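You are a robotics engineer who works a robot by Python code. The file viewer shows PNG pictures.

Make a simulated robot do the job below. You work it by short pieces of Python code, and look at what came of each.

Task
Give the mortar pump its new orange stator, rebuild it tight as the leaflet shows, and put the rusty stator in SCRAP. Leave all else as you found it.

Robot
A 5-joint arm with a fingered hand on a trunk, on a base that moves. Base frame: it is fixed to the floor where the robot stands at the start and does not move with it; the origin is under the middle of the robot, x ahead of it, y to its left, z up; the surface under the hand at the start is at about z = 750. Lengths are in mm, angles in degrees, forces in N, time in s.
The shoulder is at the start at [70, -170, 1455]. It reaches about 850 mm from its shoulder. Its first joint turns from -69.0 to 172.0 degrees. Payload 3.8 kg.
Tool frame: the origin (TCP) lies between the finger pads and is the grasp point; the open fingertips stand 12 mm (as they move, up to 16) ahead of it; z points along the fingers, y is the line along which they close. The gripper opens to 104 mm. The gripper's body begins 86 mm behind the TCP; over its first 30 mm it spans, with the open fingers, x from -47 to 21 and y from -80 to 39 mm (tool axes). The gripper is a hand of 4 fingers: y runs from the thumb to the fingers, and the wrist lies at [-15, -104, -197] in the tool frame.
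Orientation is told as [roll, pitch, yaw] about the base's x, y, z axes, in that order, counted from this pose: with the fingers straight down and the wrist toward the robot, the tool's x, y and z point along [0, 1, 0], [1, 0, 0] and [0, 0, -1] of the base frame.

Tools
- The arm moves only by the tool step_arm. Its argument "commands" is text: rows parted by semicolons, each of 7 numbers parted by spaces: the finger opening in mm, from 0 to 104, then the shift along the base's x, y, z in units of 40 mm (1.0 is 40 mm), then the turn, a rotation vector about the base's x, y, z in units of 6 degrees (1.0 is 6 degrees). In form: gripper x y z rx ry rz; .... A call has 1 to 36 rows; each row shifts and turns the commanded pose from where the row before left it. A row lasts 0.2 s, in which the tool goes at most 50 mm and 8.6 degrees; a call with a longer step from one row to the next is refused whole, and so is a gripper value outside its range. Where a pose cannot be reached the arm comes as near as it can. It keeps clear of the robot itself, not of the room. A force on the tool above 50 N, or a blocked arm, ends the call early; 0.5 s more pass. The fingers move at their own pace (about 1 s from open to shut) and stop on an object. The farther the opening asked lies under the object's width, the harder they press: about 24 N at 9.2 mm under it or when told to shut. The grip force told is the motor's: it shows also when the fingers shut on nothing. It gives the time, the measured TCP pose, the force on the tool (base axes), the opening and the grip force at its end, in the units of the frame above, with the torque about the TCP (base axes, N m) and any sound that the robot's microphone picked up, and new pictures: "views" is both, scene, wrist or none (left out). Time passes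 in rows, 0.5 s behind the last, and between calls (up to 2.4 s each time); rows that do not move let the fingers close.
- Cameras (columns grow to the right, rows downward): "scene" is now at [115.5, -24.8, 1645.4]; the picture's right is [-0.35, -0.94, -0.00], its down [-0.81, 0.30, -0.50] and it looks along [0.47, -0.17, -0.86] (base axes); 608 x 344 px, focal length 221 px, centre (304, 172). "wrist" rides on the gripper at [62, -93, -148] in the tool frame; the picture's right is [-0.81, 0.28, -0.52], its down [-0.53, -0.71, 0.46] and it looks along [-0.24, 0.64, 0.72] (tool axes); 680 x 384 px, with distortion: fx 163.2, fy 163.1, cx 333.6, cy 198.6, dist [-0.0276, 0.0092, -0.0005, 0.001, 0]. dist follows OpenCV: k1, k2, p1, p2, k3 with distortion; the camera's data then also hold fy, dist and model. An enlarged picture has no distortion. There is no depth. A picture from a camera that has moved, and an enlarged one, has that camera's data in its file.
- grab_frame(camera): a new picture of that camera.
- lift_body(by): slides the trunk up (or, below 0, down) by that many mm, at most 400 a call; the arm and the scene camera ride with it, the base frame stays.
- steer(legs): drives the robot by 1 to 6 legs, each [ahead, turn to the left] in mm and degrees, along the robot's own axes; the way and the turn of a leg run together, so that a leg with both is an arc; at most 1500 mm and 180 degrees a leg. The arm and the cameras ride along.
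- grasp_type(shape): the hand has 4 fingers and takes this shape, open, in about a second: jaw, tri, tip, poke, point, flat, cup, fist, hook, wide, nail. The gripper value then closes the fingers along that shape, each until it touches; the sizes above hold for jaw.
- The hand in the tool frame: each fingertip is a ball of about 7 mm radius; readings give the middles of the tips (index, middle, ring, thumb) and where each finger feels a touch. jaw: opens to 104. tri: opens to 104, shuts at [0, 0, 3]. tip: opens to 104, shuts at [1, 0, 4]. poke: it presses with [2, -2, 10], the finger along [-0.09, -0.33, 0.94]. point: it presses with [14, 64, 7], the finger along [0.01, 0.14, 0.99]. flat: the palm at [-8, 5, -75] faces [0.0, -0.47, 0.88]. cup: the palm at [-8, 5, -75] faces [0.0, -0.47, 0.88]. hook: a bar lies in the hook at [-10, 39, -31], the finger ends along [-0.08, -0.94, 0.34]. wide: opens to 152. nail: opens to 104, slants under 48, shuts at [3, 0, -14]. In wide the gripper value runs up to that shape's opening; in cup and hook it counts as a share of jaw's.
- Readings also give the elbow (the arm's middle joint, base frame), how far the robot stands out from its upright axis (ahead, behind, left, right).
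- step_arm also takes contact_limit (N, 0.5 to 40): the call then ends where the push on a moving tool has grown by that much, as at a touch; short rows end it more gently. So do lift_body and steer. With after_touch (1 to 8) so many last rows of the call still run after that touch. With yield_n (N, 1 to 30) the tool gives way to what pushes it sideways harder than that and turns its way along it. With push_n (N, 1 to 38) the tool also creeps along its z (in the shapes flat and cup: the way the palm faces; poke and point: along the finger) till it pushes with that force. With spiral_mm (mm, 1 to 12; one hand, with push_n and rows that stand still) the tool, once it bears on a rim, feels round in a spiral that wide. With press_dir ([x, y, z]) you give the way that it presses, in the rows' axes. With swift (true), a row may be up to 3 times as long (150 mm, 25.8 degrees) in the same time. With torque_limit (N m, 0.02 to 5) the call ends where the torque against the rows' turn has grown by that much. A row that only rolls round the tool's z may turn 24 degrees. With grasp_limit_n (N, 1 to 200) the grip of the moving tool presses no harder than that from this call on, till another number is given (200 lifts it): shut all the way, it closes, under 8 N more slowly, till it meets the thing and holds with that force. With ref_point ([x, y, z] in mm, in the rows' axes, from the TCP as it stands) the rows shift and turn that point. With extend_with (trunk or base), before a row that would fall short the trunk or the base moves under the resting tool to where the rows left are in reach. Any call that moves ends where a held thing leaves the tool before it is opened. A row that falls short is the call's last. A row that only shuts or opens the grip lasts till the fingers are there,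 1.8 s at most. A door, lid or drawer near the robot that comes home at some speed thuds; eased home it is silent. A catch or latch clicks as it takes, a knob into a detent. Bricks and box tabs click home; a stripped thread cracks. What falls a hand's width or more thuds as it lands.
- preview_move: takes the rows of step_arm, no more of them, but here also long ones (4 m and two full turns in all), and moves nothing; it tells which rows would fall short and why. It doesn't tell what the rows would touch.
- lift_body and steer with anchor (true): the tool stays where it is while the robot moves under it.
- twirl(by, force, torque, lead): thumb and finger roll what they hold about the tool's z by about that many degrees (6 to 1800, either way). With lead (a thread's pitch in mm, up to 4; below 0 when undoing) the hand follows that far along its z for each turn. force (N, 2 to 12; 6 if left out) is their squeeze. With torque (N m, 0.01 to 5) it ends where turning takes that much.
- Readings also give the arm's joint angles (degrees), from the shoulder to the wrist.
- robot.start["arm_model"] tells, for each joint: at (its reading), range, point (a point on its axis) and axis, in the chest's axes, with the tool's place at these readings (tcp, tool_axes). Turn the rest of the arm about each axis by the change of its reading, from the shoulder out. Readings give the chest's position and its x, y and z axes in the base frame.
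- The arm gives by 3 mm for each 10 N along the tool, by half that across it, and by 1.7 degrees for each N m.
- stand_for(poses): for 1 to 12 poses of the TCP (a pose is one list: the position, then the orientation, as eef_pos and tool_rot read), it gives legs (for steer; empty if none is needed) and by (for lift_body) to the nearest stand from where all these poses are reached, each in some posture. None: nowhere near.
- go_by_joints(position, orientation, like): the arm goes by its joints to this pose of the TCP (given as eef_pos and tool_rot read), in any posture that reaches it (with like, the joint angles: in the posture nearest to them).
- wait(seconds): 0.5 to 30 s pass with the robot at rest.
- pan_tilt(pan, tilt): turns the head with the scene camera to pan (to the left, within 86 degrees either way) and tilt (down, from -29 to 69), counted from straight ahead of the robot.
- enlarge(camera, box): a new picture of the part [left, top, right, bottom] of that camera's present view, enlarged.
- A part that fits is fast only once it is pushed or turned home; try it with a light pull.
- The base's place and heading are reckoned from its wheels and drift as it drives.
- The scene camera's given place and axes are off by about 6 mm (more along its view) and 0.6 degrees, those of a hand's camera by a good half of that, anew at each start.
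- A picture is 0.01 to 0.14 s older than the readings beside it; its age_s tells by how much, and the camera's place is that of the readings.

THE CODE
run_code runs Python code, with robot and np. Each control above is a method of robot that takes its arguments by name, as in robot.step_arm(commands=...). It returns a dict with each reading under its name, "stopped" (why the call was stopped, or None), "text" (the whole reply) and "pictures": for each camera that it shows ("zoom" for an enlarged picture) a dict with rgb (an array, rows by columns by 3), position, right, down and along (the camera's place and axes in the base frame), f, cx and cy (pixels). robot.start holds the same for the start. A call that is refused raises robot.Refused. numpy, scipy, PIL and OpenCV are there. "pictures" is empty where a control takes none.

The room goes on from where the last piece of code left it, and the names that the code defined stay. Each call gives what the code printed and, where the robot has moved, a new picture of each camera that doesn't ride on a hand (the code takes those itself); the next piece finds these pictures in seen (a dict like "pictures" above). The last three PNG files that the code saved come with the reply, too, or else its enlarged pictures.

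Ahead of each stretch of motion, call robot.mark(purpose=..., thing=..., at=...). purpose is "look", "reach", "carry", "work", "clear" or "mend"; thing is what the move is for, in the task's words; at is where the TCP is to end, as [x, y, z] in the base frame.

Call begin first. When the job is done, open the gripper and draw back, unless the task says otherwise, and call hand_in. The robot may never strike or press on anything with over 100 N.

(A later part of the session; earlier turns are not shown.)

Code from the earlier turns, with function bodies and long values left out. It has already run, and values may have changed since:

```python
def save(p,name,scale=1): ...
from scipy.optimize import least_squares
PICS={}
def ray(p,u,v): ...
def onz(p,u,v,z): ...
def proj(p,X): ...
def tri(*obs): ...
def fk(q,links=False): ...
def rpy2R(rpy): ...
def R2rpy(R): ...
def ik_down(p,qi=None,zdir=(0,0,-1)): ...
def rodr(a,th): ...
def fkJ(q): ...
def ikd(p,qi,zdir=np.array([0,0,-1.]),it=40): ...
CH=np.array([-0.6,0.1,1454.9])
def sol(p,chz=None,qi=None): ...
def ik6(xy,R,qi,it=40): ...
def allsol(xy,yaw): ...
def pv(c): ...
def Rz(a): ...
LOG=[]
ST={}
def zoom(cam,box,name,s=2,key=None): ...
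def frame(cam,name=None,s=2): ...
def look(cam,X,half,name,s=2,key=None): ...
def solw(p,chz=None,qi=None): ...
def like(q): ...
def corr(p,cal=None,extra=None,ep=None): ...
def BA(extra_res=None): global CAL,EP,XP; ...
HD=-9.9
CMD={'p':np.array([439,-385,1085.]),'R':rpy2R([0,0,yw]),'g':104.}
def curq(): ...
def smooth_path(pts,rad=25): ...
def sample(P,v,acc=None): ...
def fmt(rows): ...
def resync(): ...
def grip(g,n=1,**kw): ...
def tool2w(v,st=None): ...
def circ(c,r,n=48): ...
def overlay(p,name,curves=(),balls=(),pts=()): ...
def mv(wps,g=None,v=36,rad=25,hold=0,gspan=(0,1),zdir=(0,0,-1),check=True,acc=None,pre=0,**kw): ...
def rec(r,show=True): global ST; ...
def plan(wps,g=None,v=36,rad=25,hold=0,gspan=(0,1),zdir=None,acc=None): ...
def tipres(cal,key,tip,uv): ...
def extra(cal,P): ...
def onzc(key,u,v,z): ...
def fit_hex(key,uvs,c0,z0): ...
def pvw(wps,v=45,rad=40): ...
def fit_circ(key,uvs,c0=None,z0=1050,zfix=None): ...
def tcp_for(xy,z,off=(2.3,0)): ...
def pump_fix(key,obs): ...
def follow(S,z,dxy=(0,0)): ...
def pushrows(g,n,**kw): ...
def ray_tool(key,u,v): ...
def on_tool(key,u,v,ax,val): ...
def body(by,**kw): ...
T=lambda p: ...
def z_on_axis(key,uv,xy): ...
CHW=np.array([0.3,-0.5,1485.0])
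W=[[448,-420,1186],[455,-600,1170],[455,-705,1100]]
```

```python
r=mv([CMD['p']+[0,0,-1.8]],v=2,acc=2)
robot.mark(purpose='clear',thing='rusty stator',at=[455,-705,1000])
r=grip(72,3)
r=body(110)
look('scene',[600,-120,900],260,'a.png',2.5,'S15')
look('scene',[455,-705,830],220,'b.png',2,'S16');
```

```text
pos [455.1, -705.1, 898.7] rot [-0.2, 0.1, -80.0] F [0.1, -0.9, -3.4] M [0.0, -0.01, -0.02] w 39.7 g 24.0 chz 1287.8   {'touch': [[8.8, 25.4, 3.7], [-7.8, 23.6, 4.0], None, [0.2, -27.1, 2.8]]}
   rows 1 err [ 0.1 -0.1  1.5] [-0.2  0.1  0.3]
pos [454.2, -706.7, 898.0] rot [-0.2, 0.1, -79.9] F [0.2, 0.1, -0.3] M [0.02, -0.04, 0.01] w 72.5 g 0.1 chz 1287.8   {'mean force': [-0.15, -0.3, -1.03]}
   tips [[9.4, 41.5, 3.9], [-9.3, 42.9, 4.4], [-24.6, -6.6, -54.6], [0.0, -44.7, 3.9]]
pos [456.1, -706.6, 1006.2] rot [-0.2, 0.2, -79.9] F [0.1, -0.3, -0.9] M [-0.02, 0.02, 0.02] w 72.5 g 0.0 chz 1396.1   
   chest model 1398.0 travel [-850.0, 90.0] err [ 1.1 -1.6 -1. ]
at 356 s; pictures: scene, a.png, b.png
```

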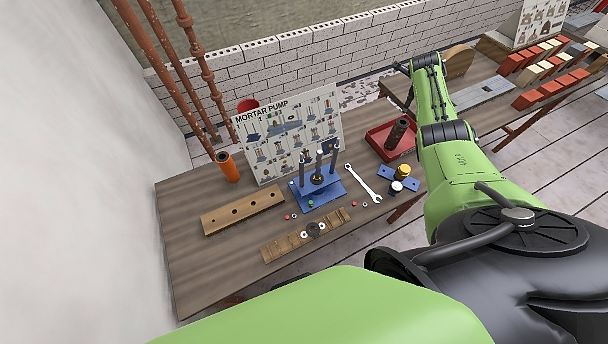

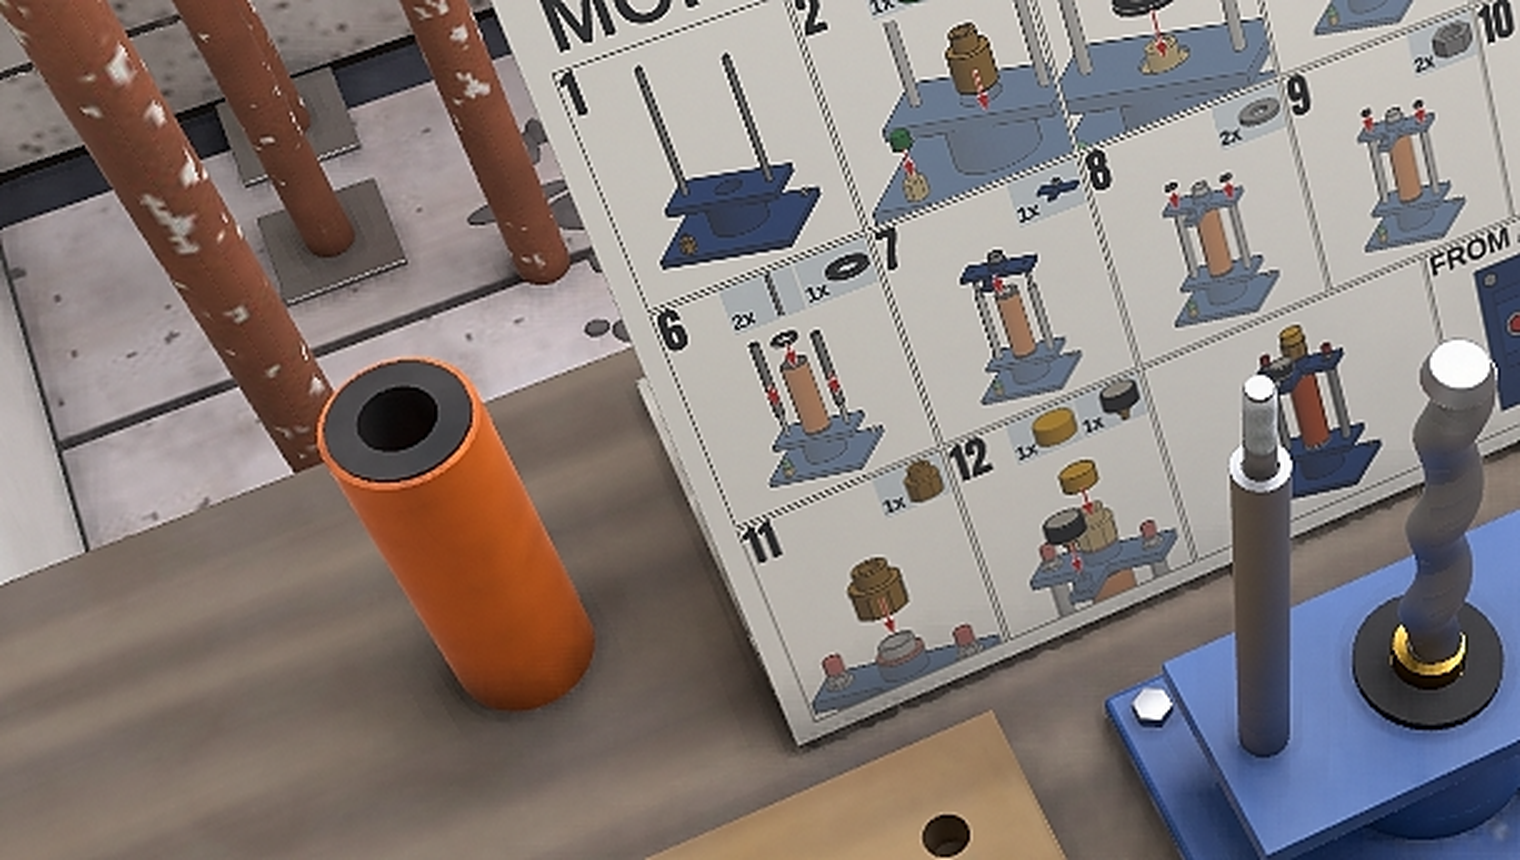

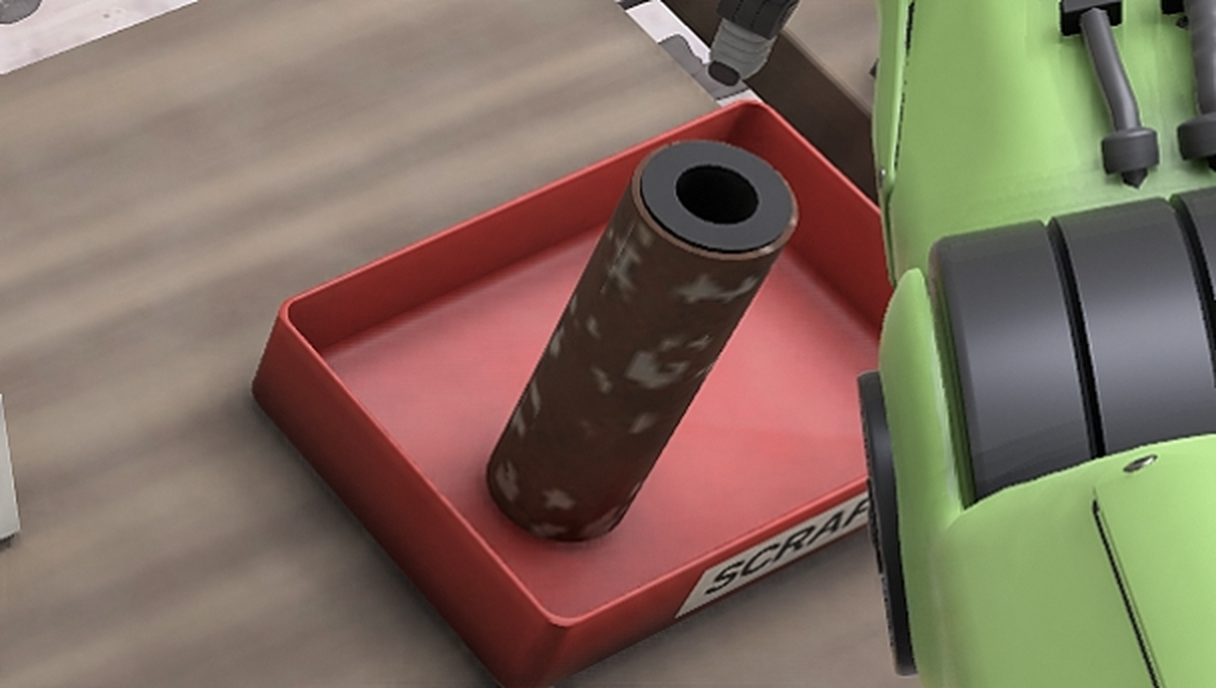

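```python
S15=corr(PICS['S15'])
print('check studL',onz(S15,1259,389,1030.5),'rotor',onz(S15,1457,364,1002.5))
print('new top',onz(S15,398,420,912.5),onz(corr(PICS['SC'],ep=EP),646,149,912.5))
print('leaf bottom',onz(S15,800,743,750),onz(S15,637,380,750))
z=look('scene',[620,-260,980],300,'a.png',2,'S17')
for hd in (-4,-2,0,2):
    for c in (1398,1350):
        pr=Rz(-hd)@np.array([657,-22,895-c]);print(hd,c,sol(pr+CH-[0,0,0],None)[0:3],sol(Rz(-hd)@np.array([657,-22,1110-1398])+CH)[0:3])
```

```text
check studL [ 450.6 -235.4 1030.5] rotor [ 447.  -299.9 1002.5]
new top [655.4 -18.9 912.5] [655.6 -19.5 912.5]
leaf bottom [567.1 -95.7 750. ] [ 758.3 -105.7  750. ]
-4 1398 (array([ 37.7, -14.1,  44.3, -47.3, -18.6]), np.float64(0.0), np.float64(23.82)) (array([ 44. , -17.3,  76.5, -86.7, -20.8]), np.float64(0.0), np.float64(29.06))
-4 1350 (array([ 36.3, -15. ,  56.5, -58.4, -20.2]), np.float64(0.0), np.float64(25.41)) (array([ 44. , -17.3,  76.5, -86.7, -20.8]), np.float64(0.0), np.float64(29.06))
-2 1398 (array([ 36.1, -12.4,  47.8, -48.8, -16.8]), np.float64(0.0), np.float64(20.94)) (array([ 43.2, -15.3,  78.9, -87.6, -18.6]), np.float64(0.0), np.float64(25.61))
-2 1350 (array([ 35. , -13.2,  59.3, -59.5, -18.1]), np.float64(0.0), np.float64(22.32)) (array([ 43.2, -15.3,  78.9, -87.6, -18.6]), np.float64(0.0), np.float64(25.61))
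0 1398 (array([ 34.6, -10.7,  51.1, -50.1, -14.7]), np.float64(0.0), np.float64(18.0)) (array([ 42.3, -13.2,  81.3, -88.5, -16.2]), np.float64(0.0), np.float64(22.07))
0 1350 (array([ 33.8, -11.4,  62. , -60.5, -15.8]), np.float64(0.0), np.float64(19.17)) (array([ 42.3, -13.2,  81.3, -88.5, -16.2]), np.float64(0.0), np.float64(22.07))
2 1398 (array([ 33.2,  -9. ,  54. , -51.2, -12.5]), np.float64(0.0), np.float64(15.0)) (array([ 41.5, -11. ,  83.5, -89.3, -13.8]), np.float64(0.0), np.float64(18.46))
2 1350 (array([ 32.7,  -9.6,  64.6, -61.4, -13.4]), np.float64(0.0), np.float64(15.98)) (array([ 41.5, -11. ,  83.5, -89.3, -13.8]), np.float64(0.0), np.float64(18.46))
at 356 s; pictures: a.png
```

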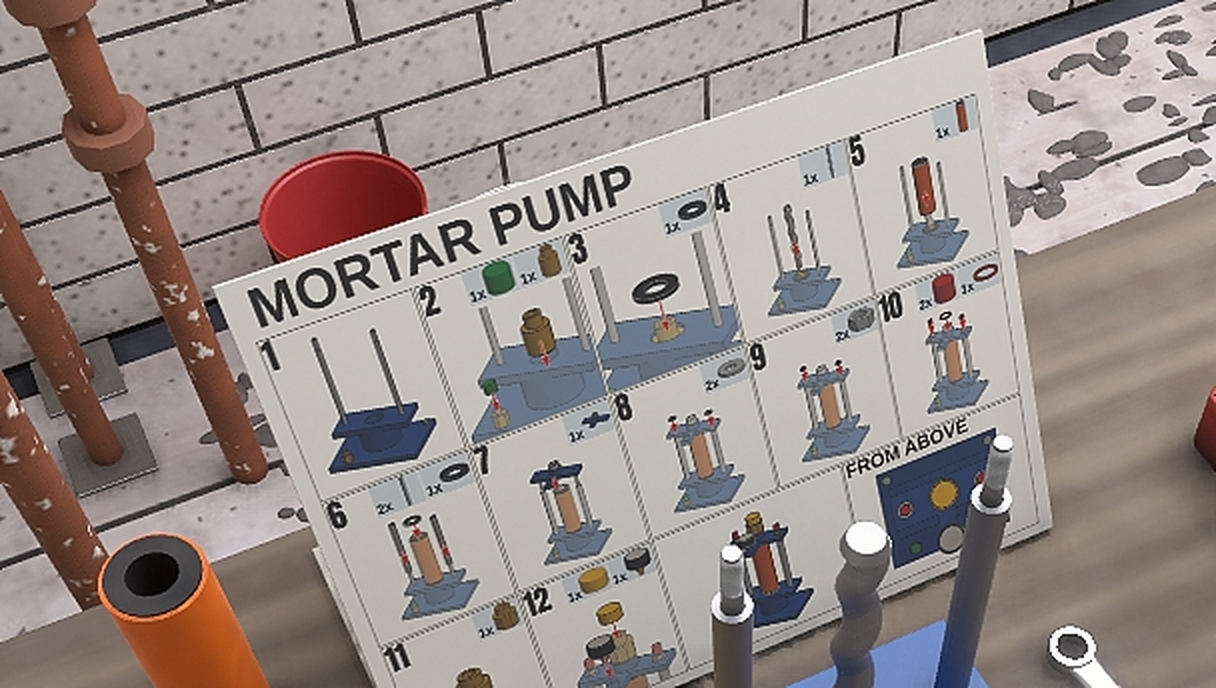

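```python
o,d=ray(corr(PICS['S17']),214,285); 
t=least_squares(lambda t:(o+t*d)[1]-(-95.7-0.055*((o+t*d)[0]-567)),[700]).x[0];print('leaf top-left',o+t*d)
def turn(a):
    global HD,CHW
    old=np.array(ST['chest axes'][0]);r=rec(robot.steer(legs=[[0,a]]))
    new=np.array(r['chest axes'][0]);h=np.degrees(np.arctan2(new[1],new[0]));print('heading',h,r['robot x, y, heading'],r['chest position'])
    dh=h-HD;HD=h
    CMD['p']=CHW+Rz(dh)@(CMD['p']-CHW);CMD['R']=Rz(dh)@CMD['R']
    print('   err',np.array(r['eef_pos'])-CMD['p'],np.array(r['tool_rot'])-R2rpy(CMD['R']));return r
robot.mark(purpose='reach',thing='new orange stator',at=[655,-19,894])
r=turn(10)
W=[[580,-560,1085],[610,-300,1090],[650,-60,1085],[655,-19,1040],[655,-19,940]]
print(pvw(W,46,60))
```

```text
leaf top-left [ 708.6 -103.5 1022.9]
pos [569.7, -616.2, 1007.5] rot [-0.2, 0.0, -70.0] F [-0.1, 0.6, -0.8] M [0.0, 0.03, 0.0] w 72.5 g 0.0 chz 1396.3   
heading -0.005729577932209639 [0.6, 0.6, 0.0] [0.6, -0.1, 1396.3]
   err [0.4 0.2 0.3] [-0.2  0.   0.4]
ok
at 358 s; pictures: scene
```

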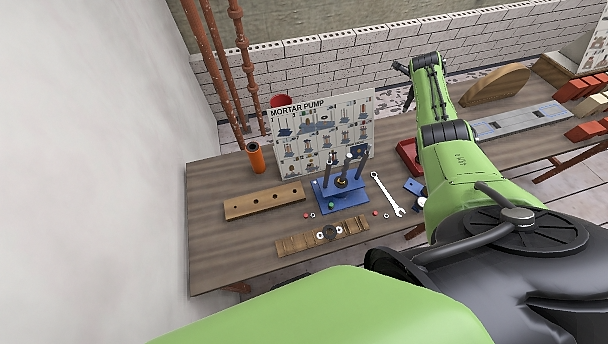

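```python
r=mv(W,v=46,rad=60)
look('wrist',[655,-19,915],110,'a.png',2.5,'W54');print(ST['fingertips'])
```

```text
pos [655.8, -19.9, 938.8] rot [-0.4, 0.1, 20.1] F [-0.2, -0.6, 0.0] M [0.0, 0.0, 0.03] w 72.5 g 0.1 chz 1396.4   
   rows 21 err [ 0.8 -0.9 -1.2] [-0.4  0.1  0.4]
[[9.4, 41.5, 3.9], [-9.3, 42.9, 4.4], [-24.6, -6.6, -54.6], [0.0, -44.7, 3.9]]
at 363 s; pictures: scene, a.png
```

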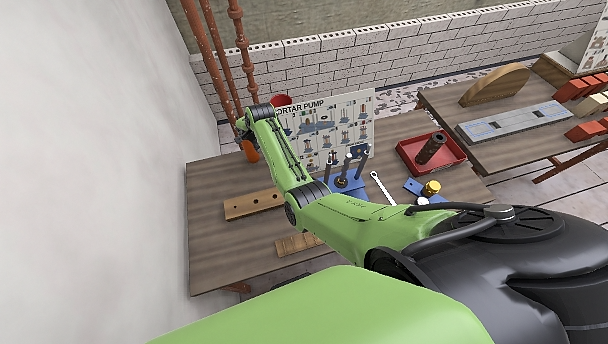

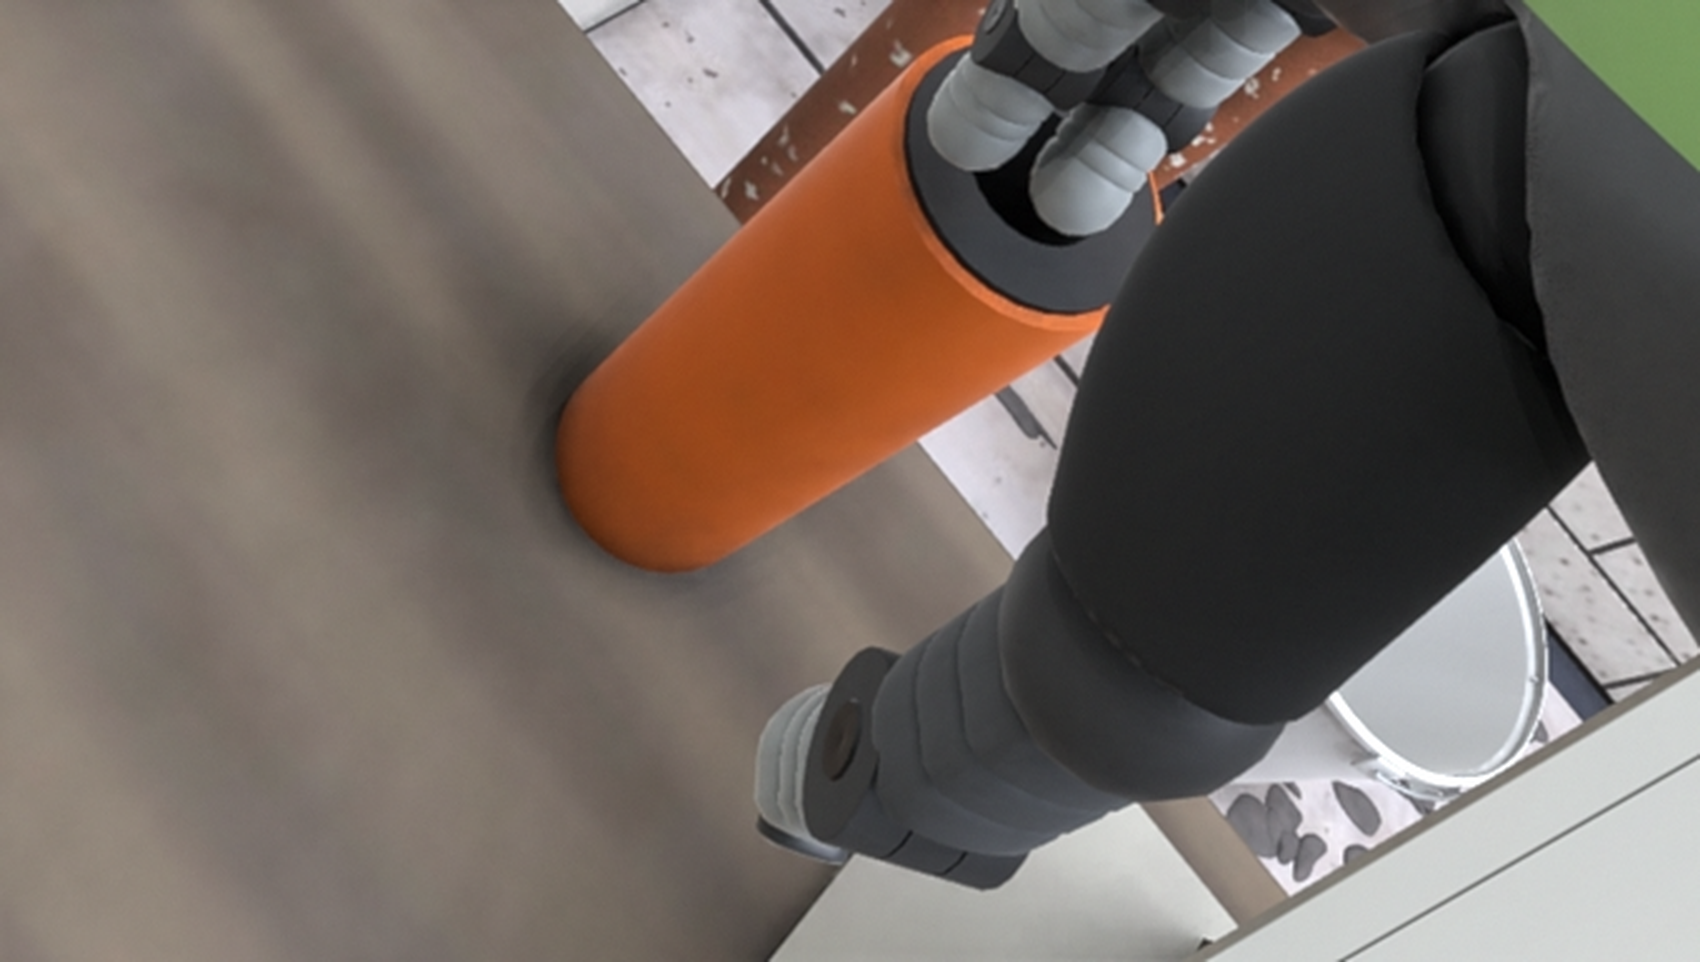

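```python
print(fit_circ('W54',[(965,37),(915,62),(897,130),(912,210),(960,280),(1020,320),(1070,331),(1163,215)],zfix=912))
print(fit_circ('W54',[(556,450),(575,520),(620,562),(670,572),(575,392)],zfix=750))
p=PICS['W54'];print(p['position'],p['tcp'],p['rot'])
look('scene',[680,-19,850],200,'a.png',2,'S18')
frame('wrist','b.png',2);
```

```text
(array([ 26.4, 718.2,  -9.6]), np.float64(0.31))
(array([ 26.9, 720.4, -10. ]), np.float64(0.16))
[ 546.7    8.1 1087.1] [655.8 -19.9 938.8] [-0.4  0.1 20.1]
at 363 s; pictures: a.png, b.png
```

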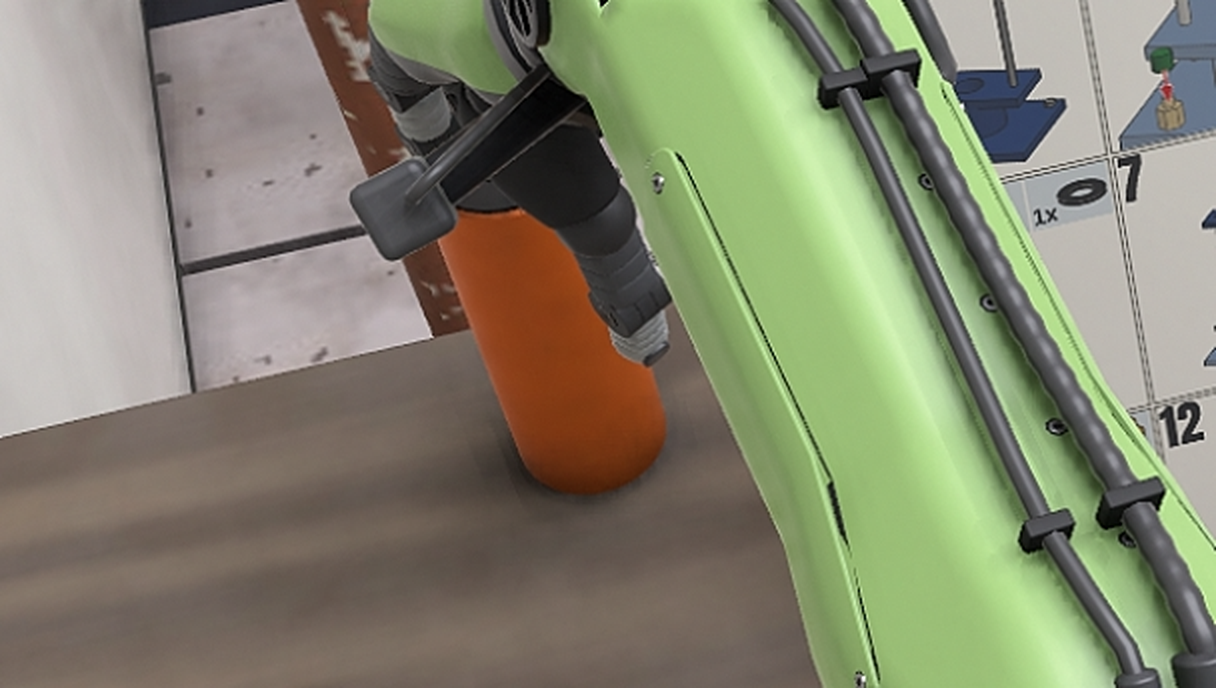

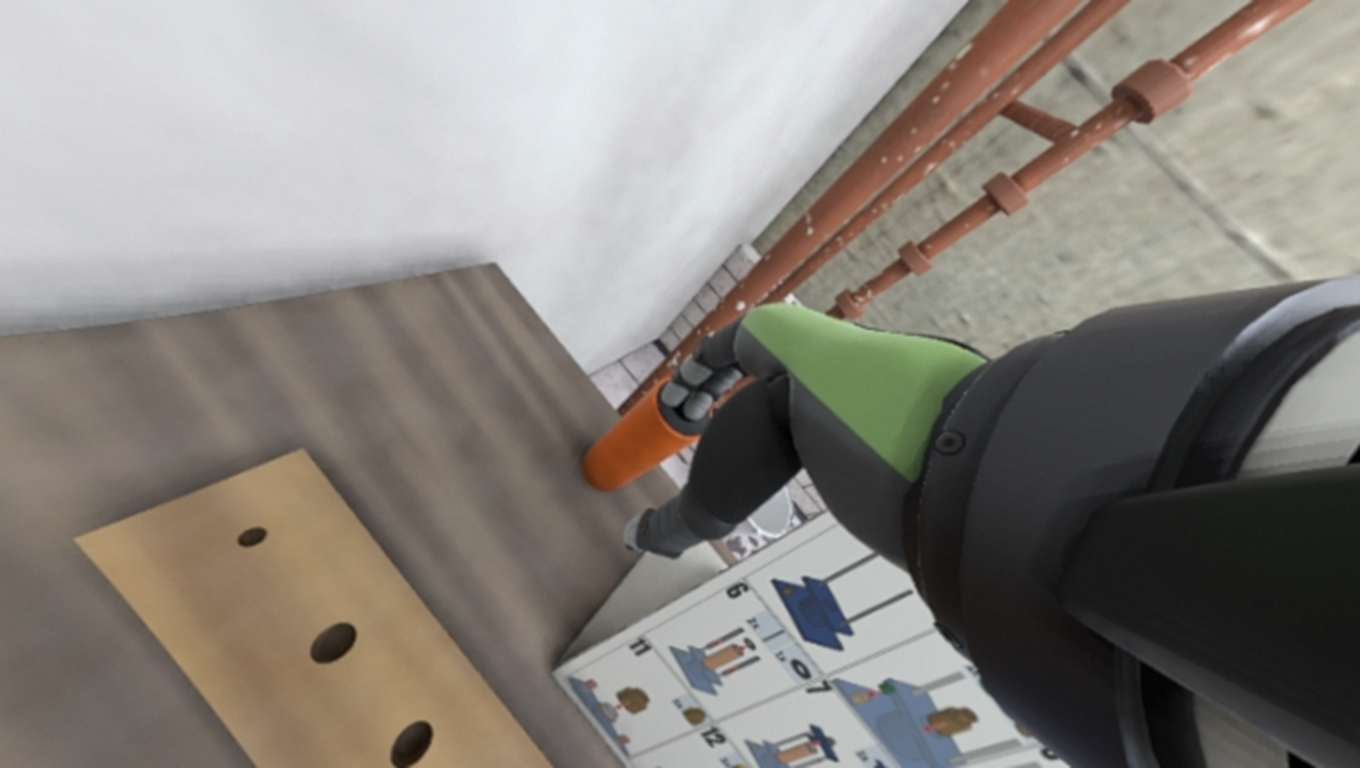

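```python
f=frame('wrist');f['cam']='wrist';f['s']=2
print('leaf corner',onz(corr(f),555,668,750),'board far-left',onz(corr(f),305,450,775),'bench far-left',onz(corr(f),497,263,750))
print('scene now',fit_circ('S18',[(520,452),(545,483),(585,495),(635,478),(665,435)],zfix=750))
print('scene S15',fit_circ('S15',[(455,672),(485,702),(525,710),(570,692),(595,648)],zfix=750))
print('scene S15 top',fit_circ('S15',[(318,432),(400,359),(480,410),(400,490),(345,478),(455,370)],zfix=912))
print(PICS['S15']['position'],PICS['S18']['position'],PICS['SC']['position'])
for l in LOG[-4:]: print(l['text'].split('joint')[0].replace('\n',' | ')[:200], [k for k in l if k in ('heard','bumped')])
print(LOG[-1]['text'])
```

```text
leaf corner [567.  -99.4 750. ] board far-left [544.5 147.2 775. ] bench far-left [797.4 276.6 750. ]
scene now (array([ 26.8, 721.3,  -8. ]), np.float64(0.25))
scene S15 (array([ 27.6, 659. , -18.9]), np.float64(0.53))
scene S15 top (array([ 26.6, 654.4, -18.9]), np.float64(0.37))
[ 109.7  -44.4 1587. ] [ 115.5  -24.4 1587. ] [ 115.5  -24.8 1645.4]
time_s: 354.5 | eef_pos: [454.2, -706.7, 898.0] | tool_rot: [-0.2, 0.1, -79.9] | wrist_force: [0.2, 0.1, -0.3] | mean force: [-0.15, -0.3, -1.03] | moment: [0.02, -0.04, 0.01] | width: 72.5 | grip_for []
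time_s: 356.4 | eef_pos: [456.1, -706.6, 1006.2] | tool_rot: [-0.2, 0.2, -79.9] | wrist_force: [0.1, -0.3, -0.9] | moment: [-0.02, 0.02, 0.02] | width: 72.5 | grip_force: 0.0 | shape: tri | fingertips []
time_s: 357.9 | eef_pos: [569.7, -616.2, 1007.5] | tool_rot: [-0.2, 0.0, -70.0] | wrist_force: [-0.1, 0.6, -0.8] | moment: [0.0, 0.03, 0.0] | width: 72.5 | grip_force: 0.0 | shape: tri | fingertips: [ []
time_s: 362.5 | eef_pos: [655.8, -19.9, 938.8] | tool_rot: [-0.4, 0.1, 20.1] | wrist_force: [-0.2, -0.6, 0.0] | moment: [0.0, 0.0, 0.03] | width: 72.5 | grip_force: 0.1 | shape: tri | fingertips: [[9. []
time_s: 362.5
eef_pos: [655.8, -19.9, 938.8]
tool_rot: [-0.4, 0.1, 20.1]
wrist_force: [-0.2, -0.6, 0.0]
moment: [0.0, 0.0, 0.03]
width: 72.5
grip_force: 0.1
shape: tri
fingertips: [[9.4, 41.5, 3.9], [-9.3, 42.9, 4.4], [-24.6, -6.6, -54.6], [0.0, -44.7, 3.9]]
joint angles: [33.7, -11.7, 0.0, 61.9, 0.0, -60.4, -16.8]
elbow: [278.4, -102.2, 1137.3]
joints allow a turn about the tool's z of: [0.0, 0.0]
trunk travel left (down, up): [-849.0, 91.0]
robot x, y, heading: [0.6, 0.6, 0.0]
stands out: [729.0, 272.0, 309.0, 309.0]
chest position: [0.2, -0.6, 1396.4]
chest axes: [[1.0, -0.0001, -0.0002], [0.0001, 1.0, 0.0001], [0.0002, -0.0001, 1.0]]
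head pan, tilt: [-20.4, 59.9]
at 363 s; pictures: none, as the robot has not moved
```

```python
f=frame('scene');f['cam']='scene'
for P in ([656,-19,912],[656,-19,750],[720,-9,912],[720,-9,750]): print(P,proj(corr(f),P))
print('lowest fingertip on the way', 938.8-11.5)
for c in (1398,1370,1340):
    print(c,solw([720,-9,894],c),solw([720,-9,940],c))
```

```text
[656, -19, 912] [252.2 146.7]
[656, -19, 750] [259.6 169.1]
[720, -9, 912] [245.9 134.9]
[720, -9, 750] [254.  158.4]
lowest fingertip on the way 927.3
1398 (array([ 53.1, -10.2,  17. , -34. , -10.4]), np.float64(19.069604532547256), np.float64(16.564367719926356)) (array([ 55. , -10.8,  21.2, -40.1, -10.3]), np.float64(0.00020451170041221105), np.float64(17.17034878653976))
1370 (array([ 62.3, -10.6,   2. , -28. ,  -8.2]), np.float64(6.847839851362292), np.float64(16.030988827946977)) (array([ 51.1, -11.2,  34.7, -50. , -11.6]), np.float64(0.0014126788465806792), np.float64(18.05291565684853))
1340 (array([ 52.6, -11. ,  28.4, -45.1, -11. ]), np.float64(0.0038897599997278383), np.float64(17.621365653622533)) (array([ 50.1, -11.5,  42.8, -57.1, -12.2]), np.float64(0.0005751253314812313), np.float64(18.674890500735327))
at 363 s; pictures: none, as the robot has not moved
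```

```python
robot.mark(purpose='reach',thing='new orange stator',at=[719.5,-9.5,894])
r=mv([[680,-15,975],[719,-9,982]],v=24,rad=30)
r=body(-45)
look('wrist',[719,-9,905],110,'a.png',2.5,'W55');
```

```text
pos [720.2, -10.3, 982.9] rot [-0.3, 0.4, 18.9] F [0.9, 0.0, -0.7] M [0.0, 0.0, -0.01] w 72.5 g 0.0 chz 1396.3   
   rows 6 err [ 1.2 -1.3  0.9] [-0.3  0.4  0.5]
pos [719.8, -9.1, 937.6] rot [-0.3, 0.4, 19.0] F [0.6, 0.2, 0.3] M [-0.05, 0.01, 0.01] w 72.5 g 0.1 chz 1352.1   
   chest model 1353.0 travel [-804.0, 136.0] err [ 0.8 -0.1  0.6]
at 366 s; pictures: scene, a.png
```

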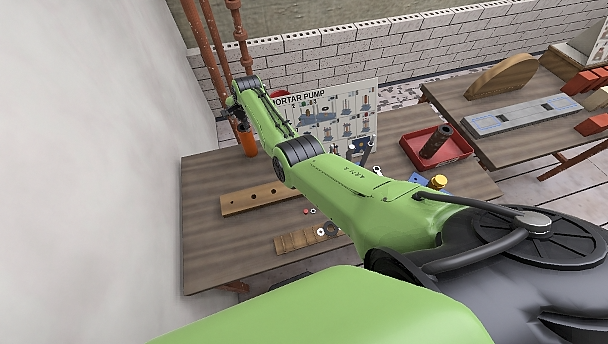

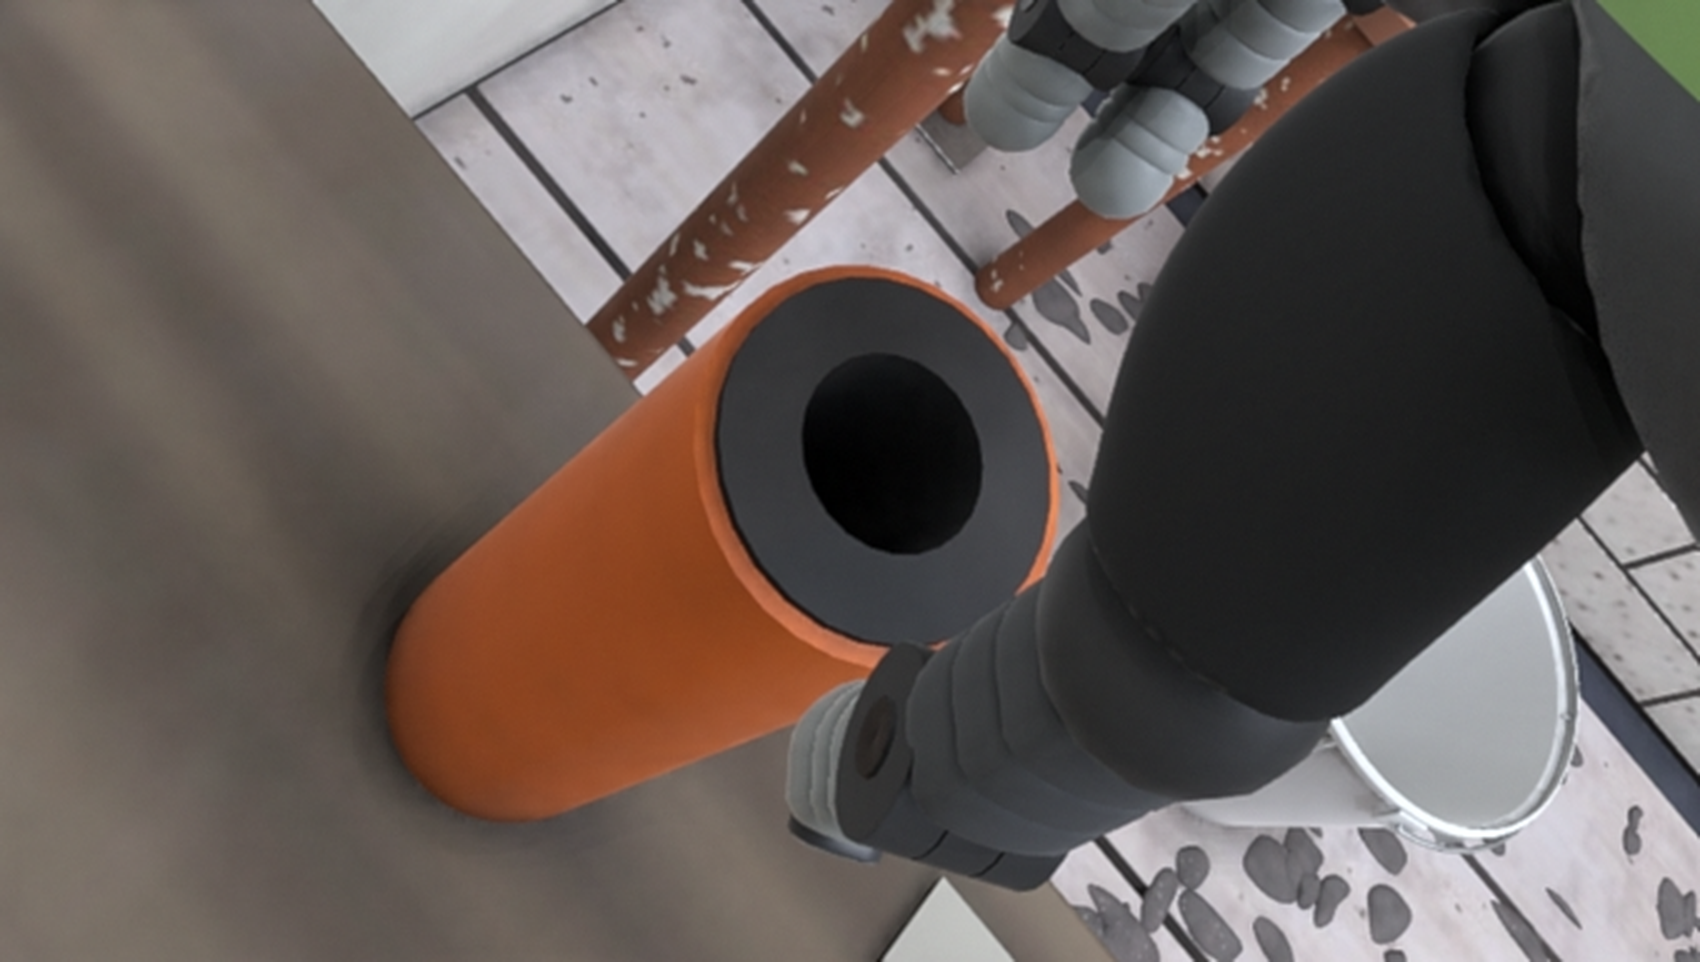

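```python
print(fit_circ('W55',[(880,352),(950,385),(983,465),(960,530),(905,554),(830,510),(803,435),(830,372)],zfix=912.3),ST['elbow'])
r=body(-43,contact_limit=4)
r=grip(0,3,grasp_limit_n=200)
NS_GRIP=dict(ST)
robot.mark(purpose='carry',thing='new orange stator',at=[446,-300,970])
r=body(1485-CHW[2])
look('wrist',[719,-9,1020],170,'a.png',2,'W56')
W=[[715,-20,1140],[680,-70,1196],[600,-130,1196]]
print(pvw(W,30,50))
```

```text
(array([ 13.2, 719.9,  -9.9]), np.float64(0.11)) [344.9, -102.9, 1163.9]
pos [721.0, -9.2, 894.3] rot [-0.3, 0.4, 19.0] F [0.0, 0.4, 0.8] M [0.01, 0.04, 0.02] w 72.5 g 0.0 chz 1306.5   
   chest model 1310.0 travel [-761.0, 179.0] err [ 2.  -0.2  0.3]
pos [721.0, -8.9, 894.0] rot [-0.3, 0.3, 19.0] F [1.1, 0.2, 0.3] M [0.02, -0.03, -0.02] w 41.7 g 24.4 chz 1306.7   {'mean force': [0.74, 0.12, -0.15], 'touch': [[8.0, 25.8, 4.0], [-8.1, 25.4, 4.2], None, [0.0, -25.8, 3.1]]}
   tips [[7.6, 29.5, 3.9], [-8.7, 29.3, 4.1], [-24.7, -5.6, -63.6], [0.0, -29.5, 3.5]]
pos [720.7, -10.2, 1067.5] rot [-0.1, 0.1, 18.5] F [-0.4, 0.3, -9.5] M [0.04, 0.01, 0.0] w 40.7 g 24.2 chz 1482.7   {'touch': [[7.9, 25.7, 4.7], [-8.2, 25.2, 2.9], None, [-0.8, -25.8, 2.4]]}
   chest model 1485.0 travel [-936.0, 4.0] err [ 1.7 -1.2 -1.5]
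ok
at 374 s; pictures: scene, a.png
```

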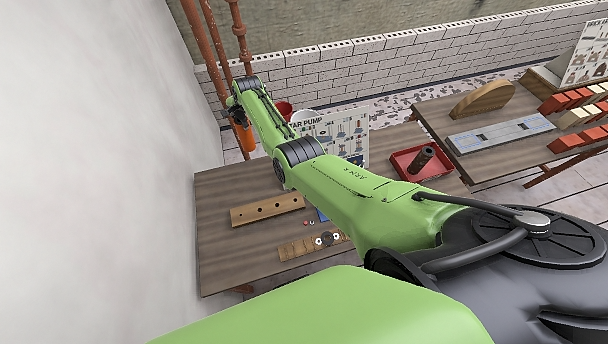

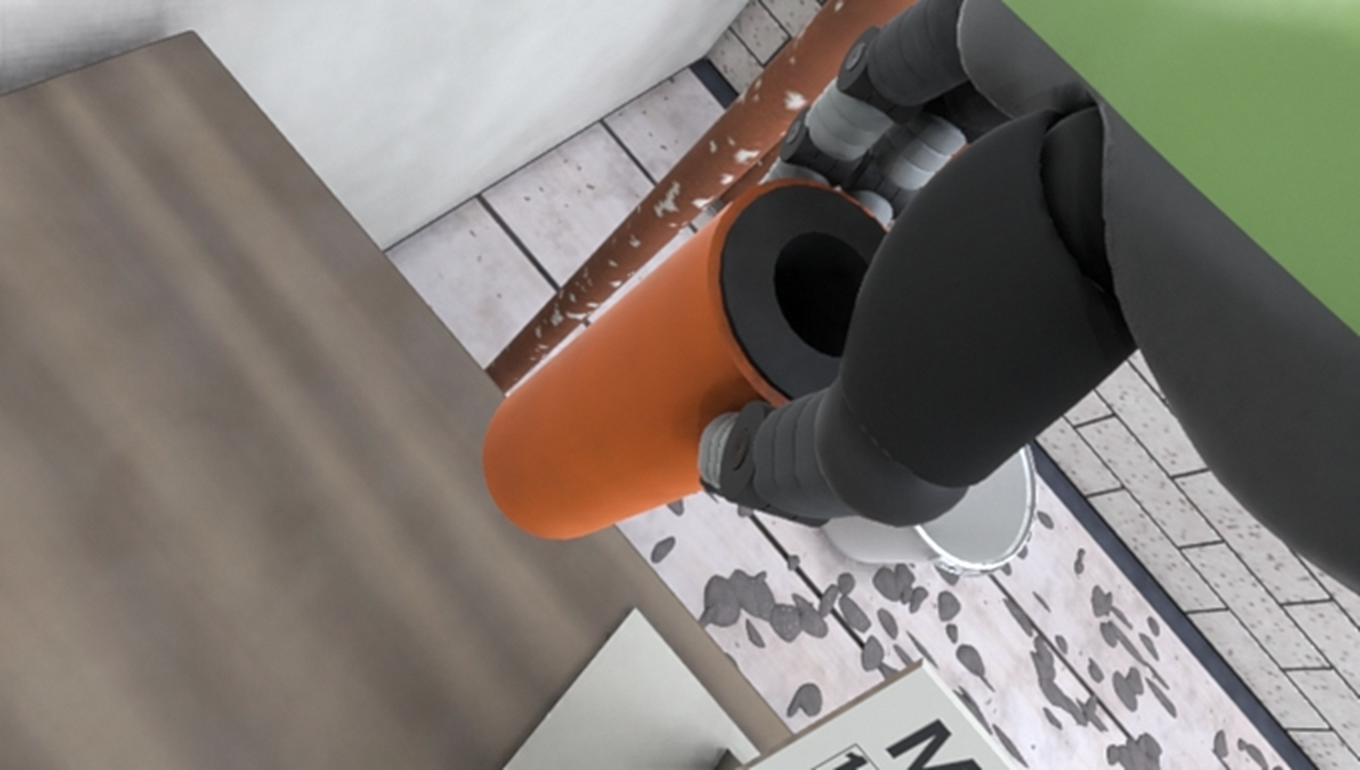

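```python
r=mv(W,v=32,rad=50,acc=8)
r=turn(-10)
W=[[500,-275,1192],[445.5,-300,1188],[445.5,-300,1172]]
r=mv(W,v=26,rad=15,acc=6)
look('wrist',[446,-298,1020],130,'a.png',2.5,'W57')
look('scene',[446,-298,1010],130,'b.png',2.5,'S19');
```

```text
pos [602.2, -130.7, 1195.5] rot [-0.2, 0.2, 5.4] F [-0.2, -0.8, -8.3] M [0.03, 0.03, -0.02] w 40.5 g 24.4 chz 1482.7   {'touch': [[7.7, 25.4, 3.4], [-8.4, 25.9, 4.1], None, [0.0, -25.3, 2.7]]}
   rows 11 err [ 2.2 -0.7 -0.5] [-0.2  0.2  0.5]
pos [569.5, -233.9, 1196.6] rot [-0.3, 0.3, -4.8] F [0.1, 0.3, -8.8] M [0.0, 0.0, 0.0] w 40.3 g 23.7 chz 1482.7   {'touch': [[8.0, 26.1, 3.4], [-8.2, 26.7, 3.7], None, [-0.8, -25.7, 3.2]]}
heading -10.07270051611292 [-2.4, -2.8, -10.3] [1.4, 0.3, 1482.7]
   err [ 1.4 -1.1  0.6] [-0.3  0.3  0.4]
pos [444.2, -301.7, 1172.6] rot [-0.3, 0.2, -25.6] F [-0.9, -0.1, -7.7] M [0.04, 0.0, -0.01] w 39.7 g 24.7 chz 1484.0   {'touch': [[8.4, 24.9, 4.0], [-7.9, 25.0, 4.0], None, [-0.3, -26.0, 2.7]]}
   rows 10 err [-1.3 -1.7  0.6] [-0.3  0.2  0.2]
at 381 s; pictures: scene, a.png, b.png
```

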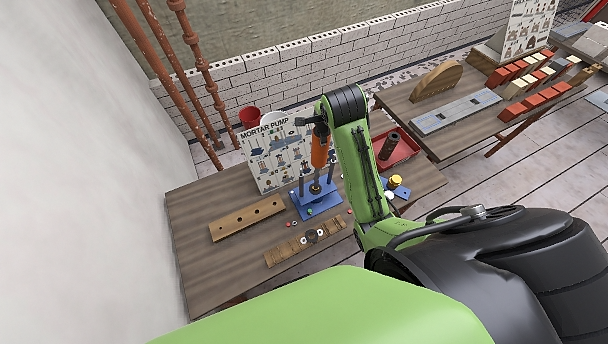

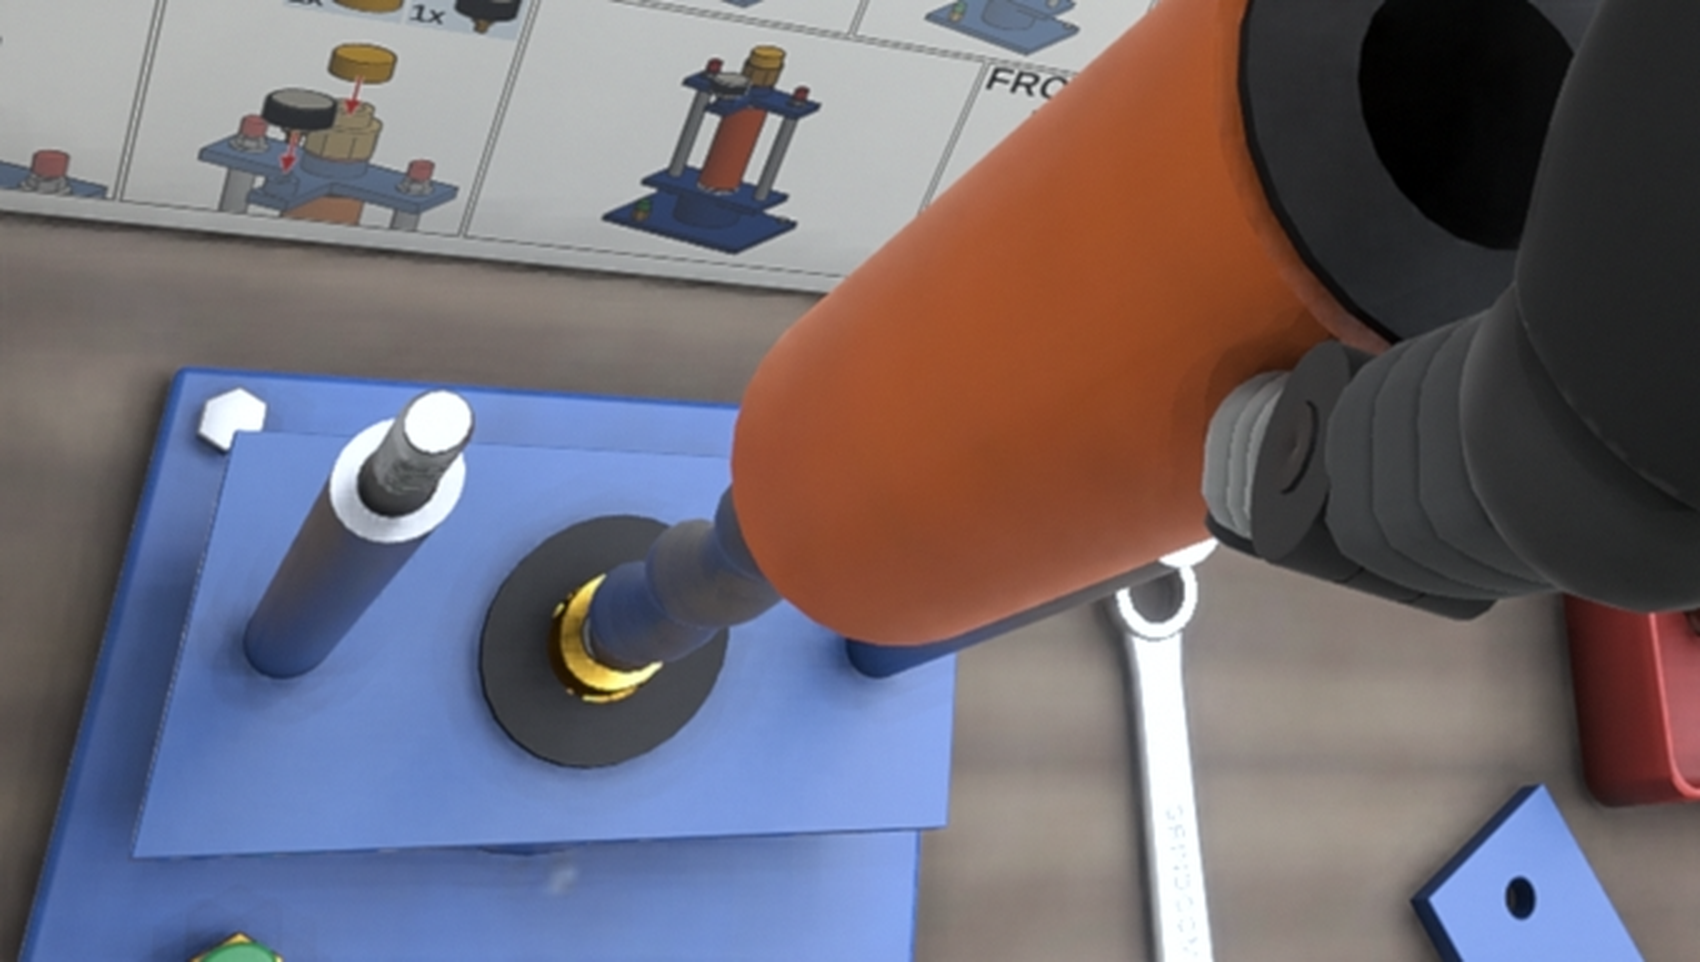

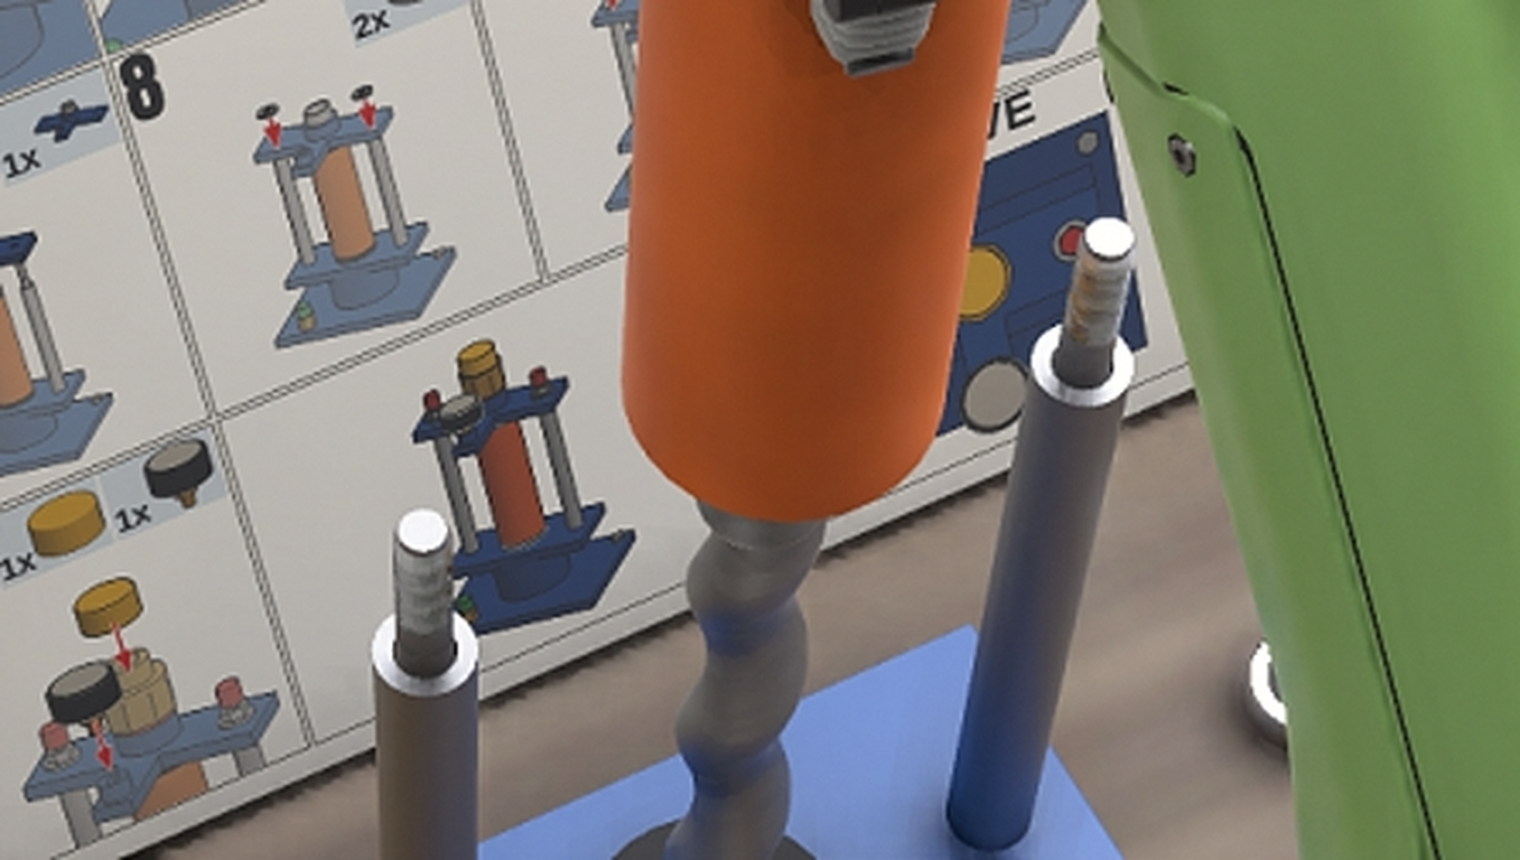

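```python
def fit_c(key,uvs,z,r):
    P=np.array([onzc(key,*uv,z) for uv in uvs])[:,:2]
    best=min((least_squares(lambda c:np.linalg.norm(P-c,axis=1)-r,P.mean(0)+d) for d in ([10,0],[0,-10],[-10,0],[0,10])),key=lambda s:s.cost)
    return best.x,round(float(np.sqrt(np.mean(best.fun**2))),2)
print('studs wrist',onzc('W57',439,422,1030.5),'sleeve',onzc('W57',398,481,991.5),'gasket',fit_c('W57',[(481,655),(520,745),(585,767),(670,738),(620,516),(520,562)],825,27))
print('studs scene',onzc('S19',423,531,1030.5),onzc('S19',1109,238,1030.5))
for z in (1027,1029,1031):
    print(z,'wrist',fit_c('W57',[(733,465),(738,520),(765,575),(810,620),(860,640),(910,645),(745,400)],z,27),'scene',fit_c('S19',[(624,400),(645,452),(700,502),(785,522),(860,508),(920,462),(940,420)],z,27))
```

```text
studs wrist [ 449.2 -235.4 1030.5] sleeve [ 448.6 -235.1  991.5] gasket (array([ 443.5, -299.8]), 0.06)
studs scene [ 450.1 -235.1 1030.5] [ 442.7 -365.6 1030.5]
1027 wrist (array([ 445.3, -302.7]), 0.1) scene (array([ 446.8, -302.8]), 0.1)
1029 wrist (array([ 445. , -302.1]), 0.12) scene (array([ 445.8, -302. ]), 0.12)
1031 wrist (array([ 444.8, -301.6]), 0.15) scene (array([ 444.9, -301.3]), 0.14)
at 381 s; pictures: none, as the robot has not moved
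```

```python
r=mv([[446.0,-298.6,1160],[446.2,-298.8,1128]],v=6,acc=3,rad=4,contact_limit=4)
if not r['stopped']:
    r=mv([[446.2,-299.2,990]],v=12,acc=4,contact_limit=5)
look('wrist',[446,-298,900],170,'a.png',2,'W58')
look('scene',[446,-298,870],130,'b.png',2,'S20');
```

```text
pos [446.4, -300.1, 1128.8] rot [-0.3, 0.4, -24.2] F [0.7, 0.9, -9.2] M [0.01, 0.0, -0.03] w 39.6 g 23.7 chz 1484.0   {'touch': [[8.1, 24.9, 4.2], [-8.5, 25.1, 3.8], None, [0.1, -26.4, 3.1]]}
   rows 9 err [ 0.2 -1.3  0.8] [-0.3  0.4  0.2]
pos [445.6, -300.2, 991.0] rot [-0.2, 0.2, -20.6] F [0.2, -0.2, -7.7] M [-0.03, 0.0, -0.03] w 39.8 g 24.4 chz 1484.0   {'touch': [[7.8, 24.5, 4.7], [-6.9, 25.1, 4.0], None, [0.3, -25.7, 3.0]]}
   rows 14 err [-0.6 -1.   1. ] [-0.2  0.2  0.3]
at 390 s; pictures: scene, a.png, b.png
```

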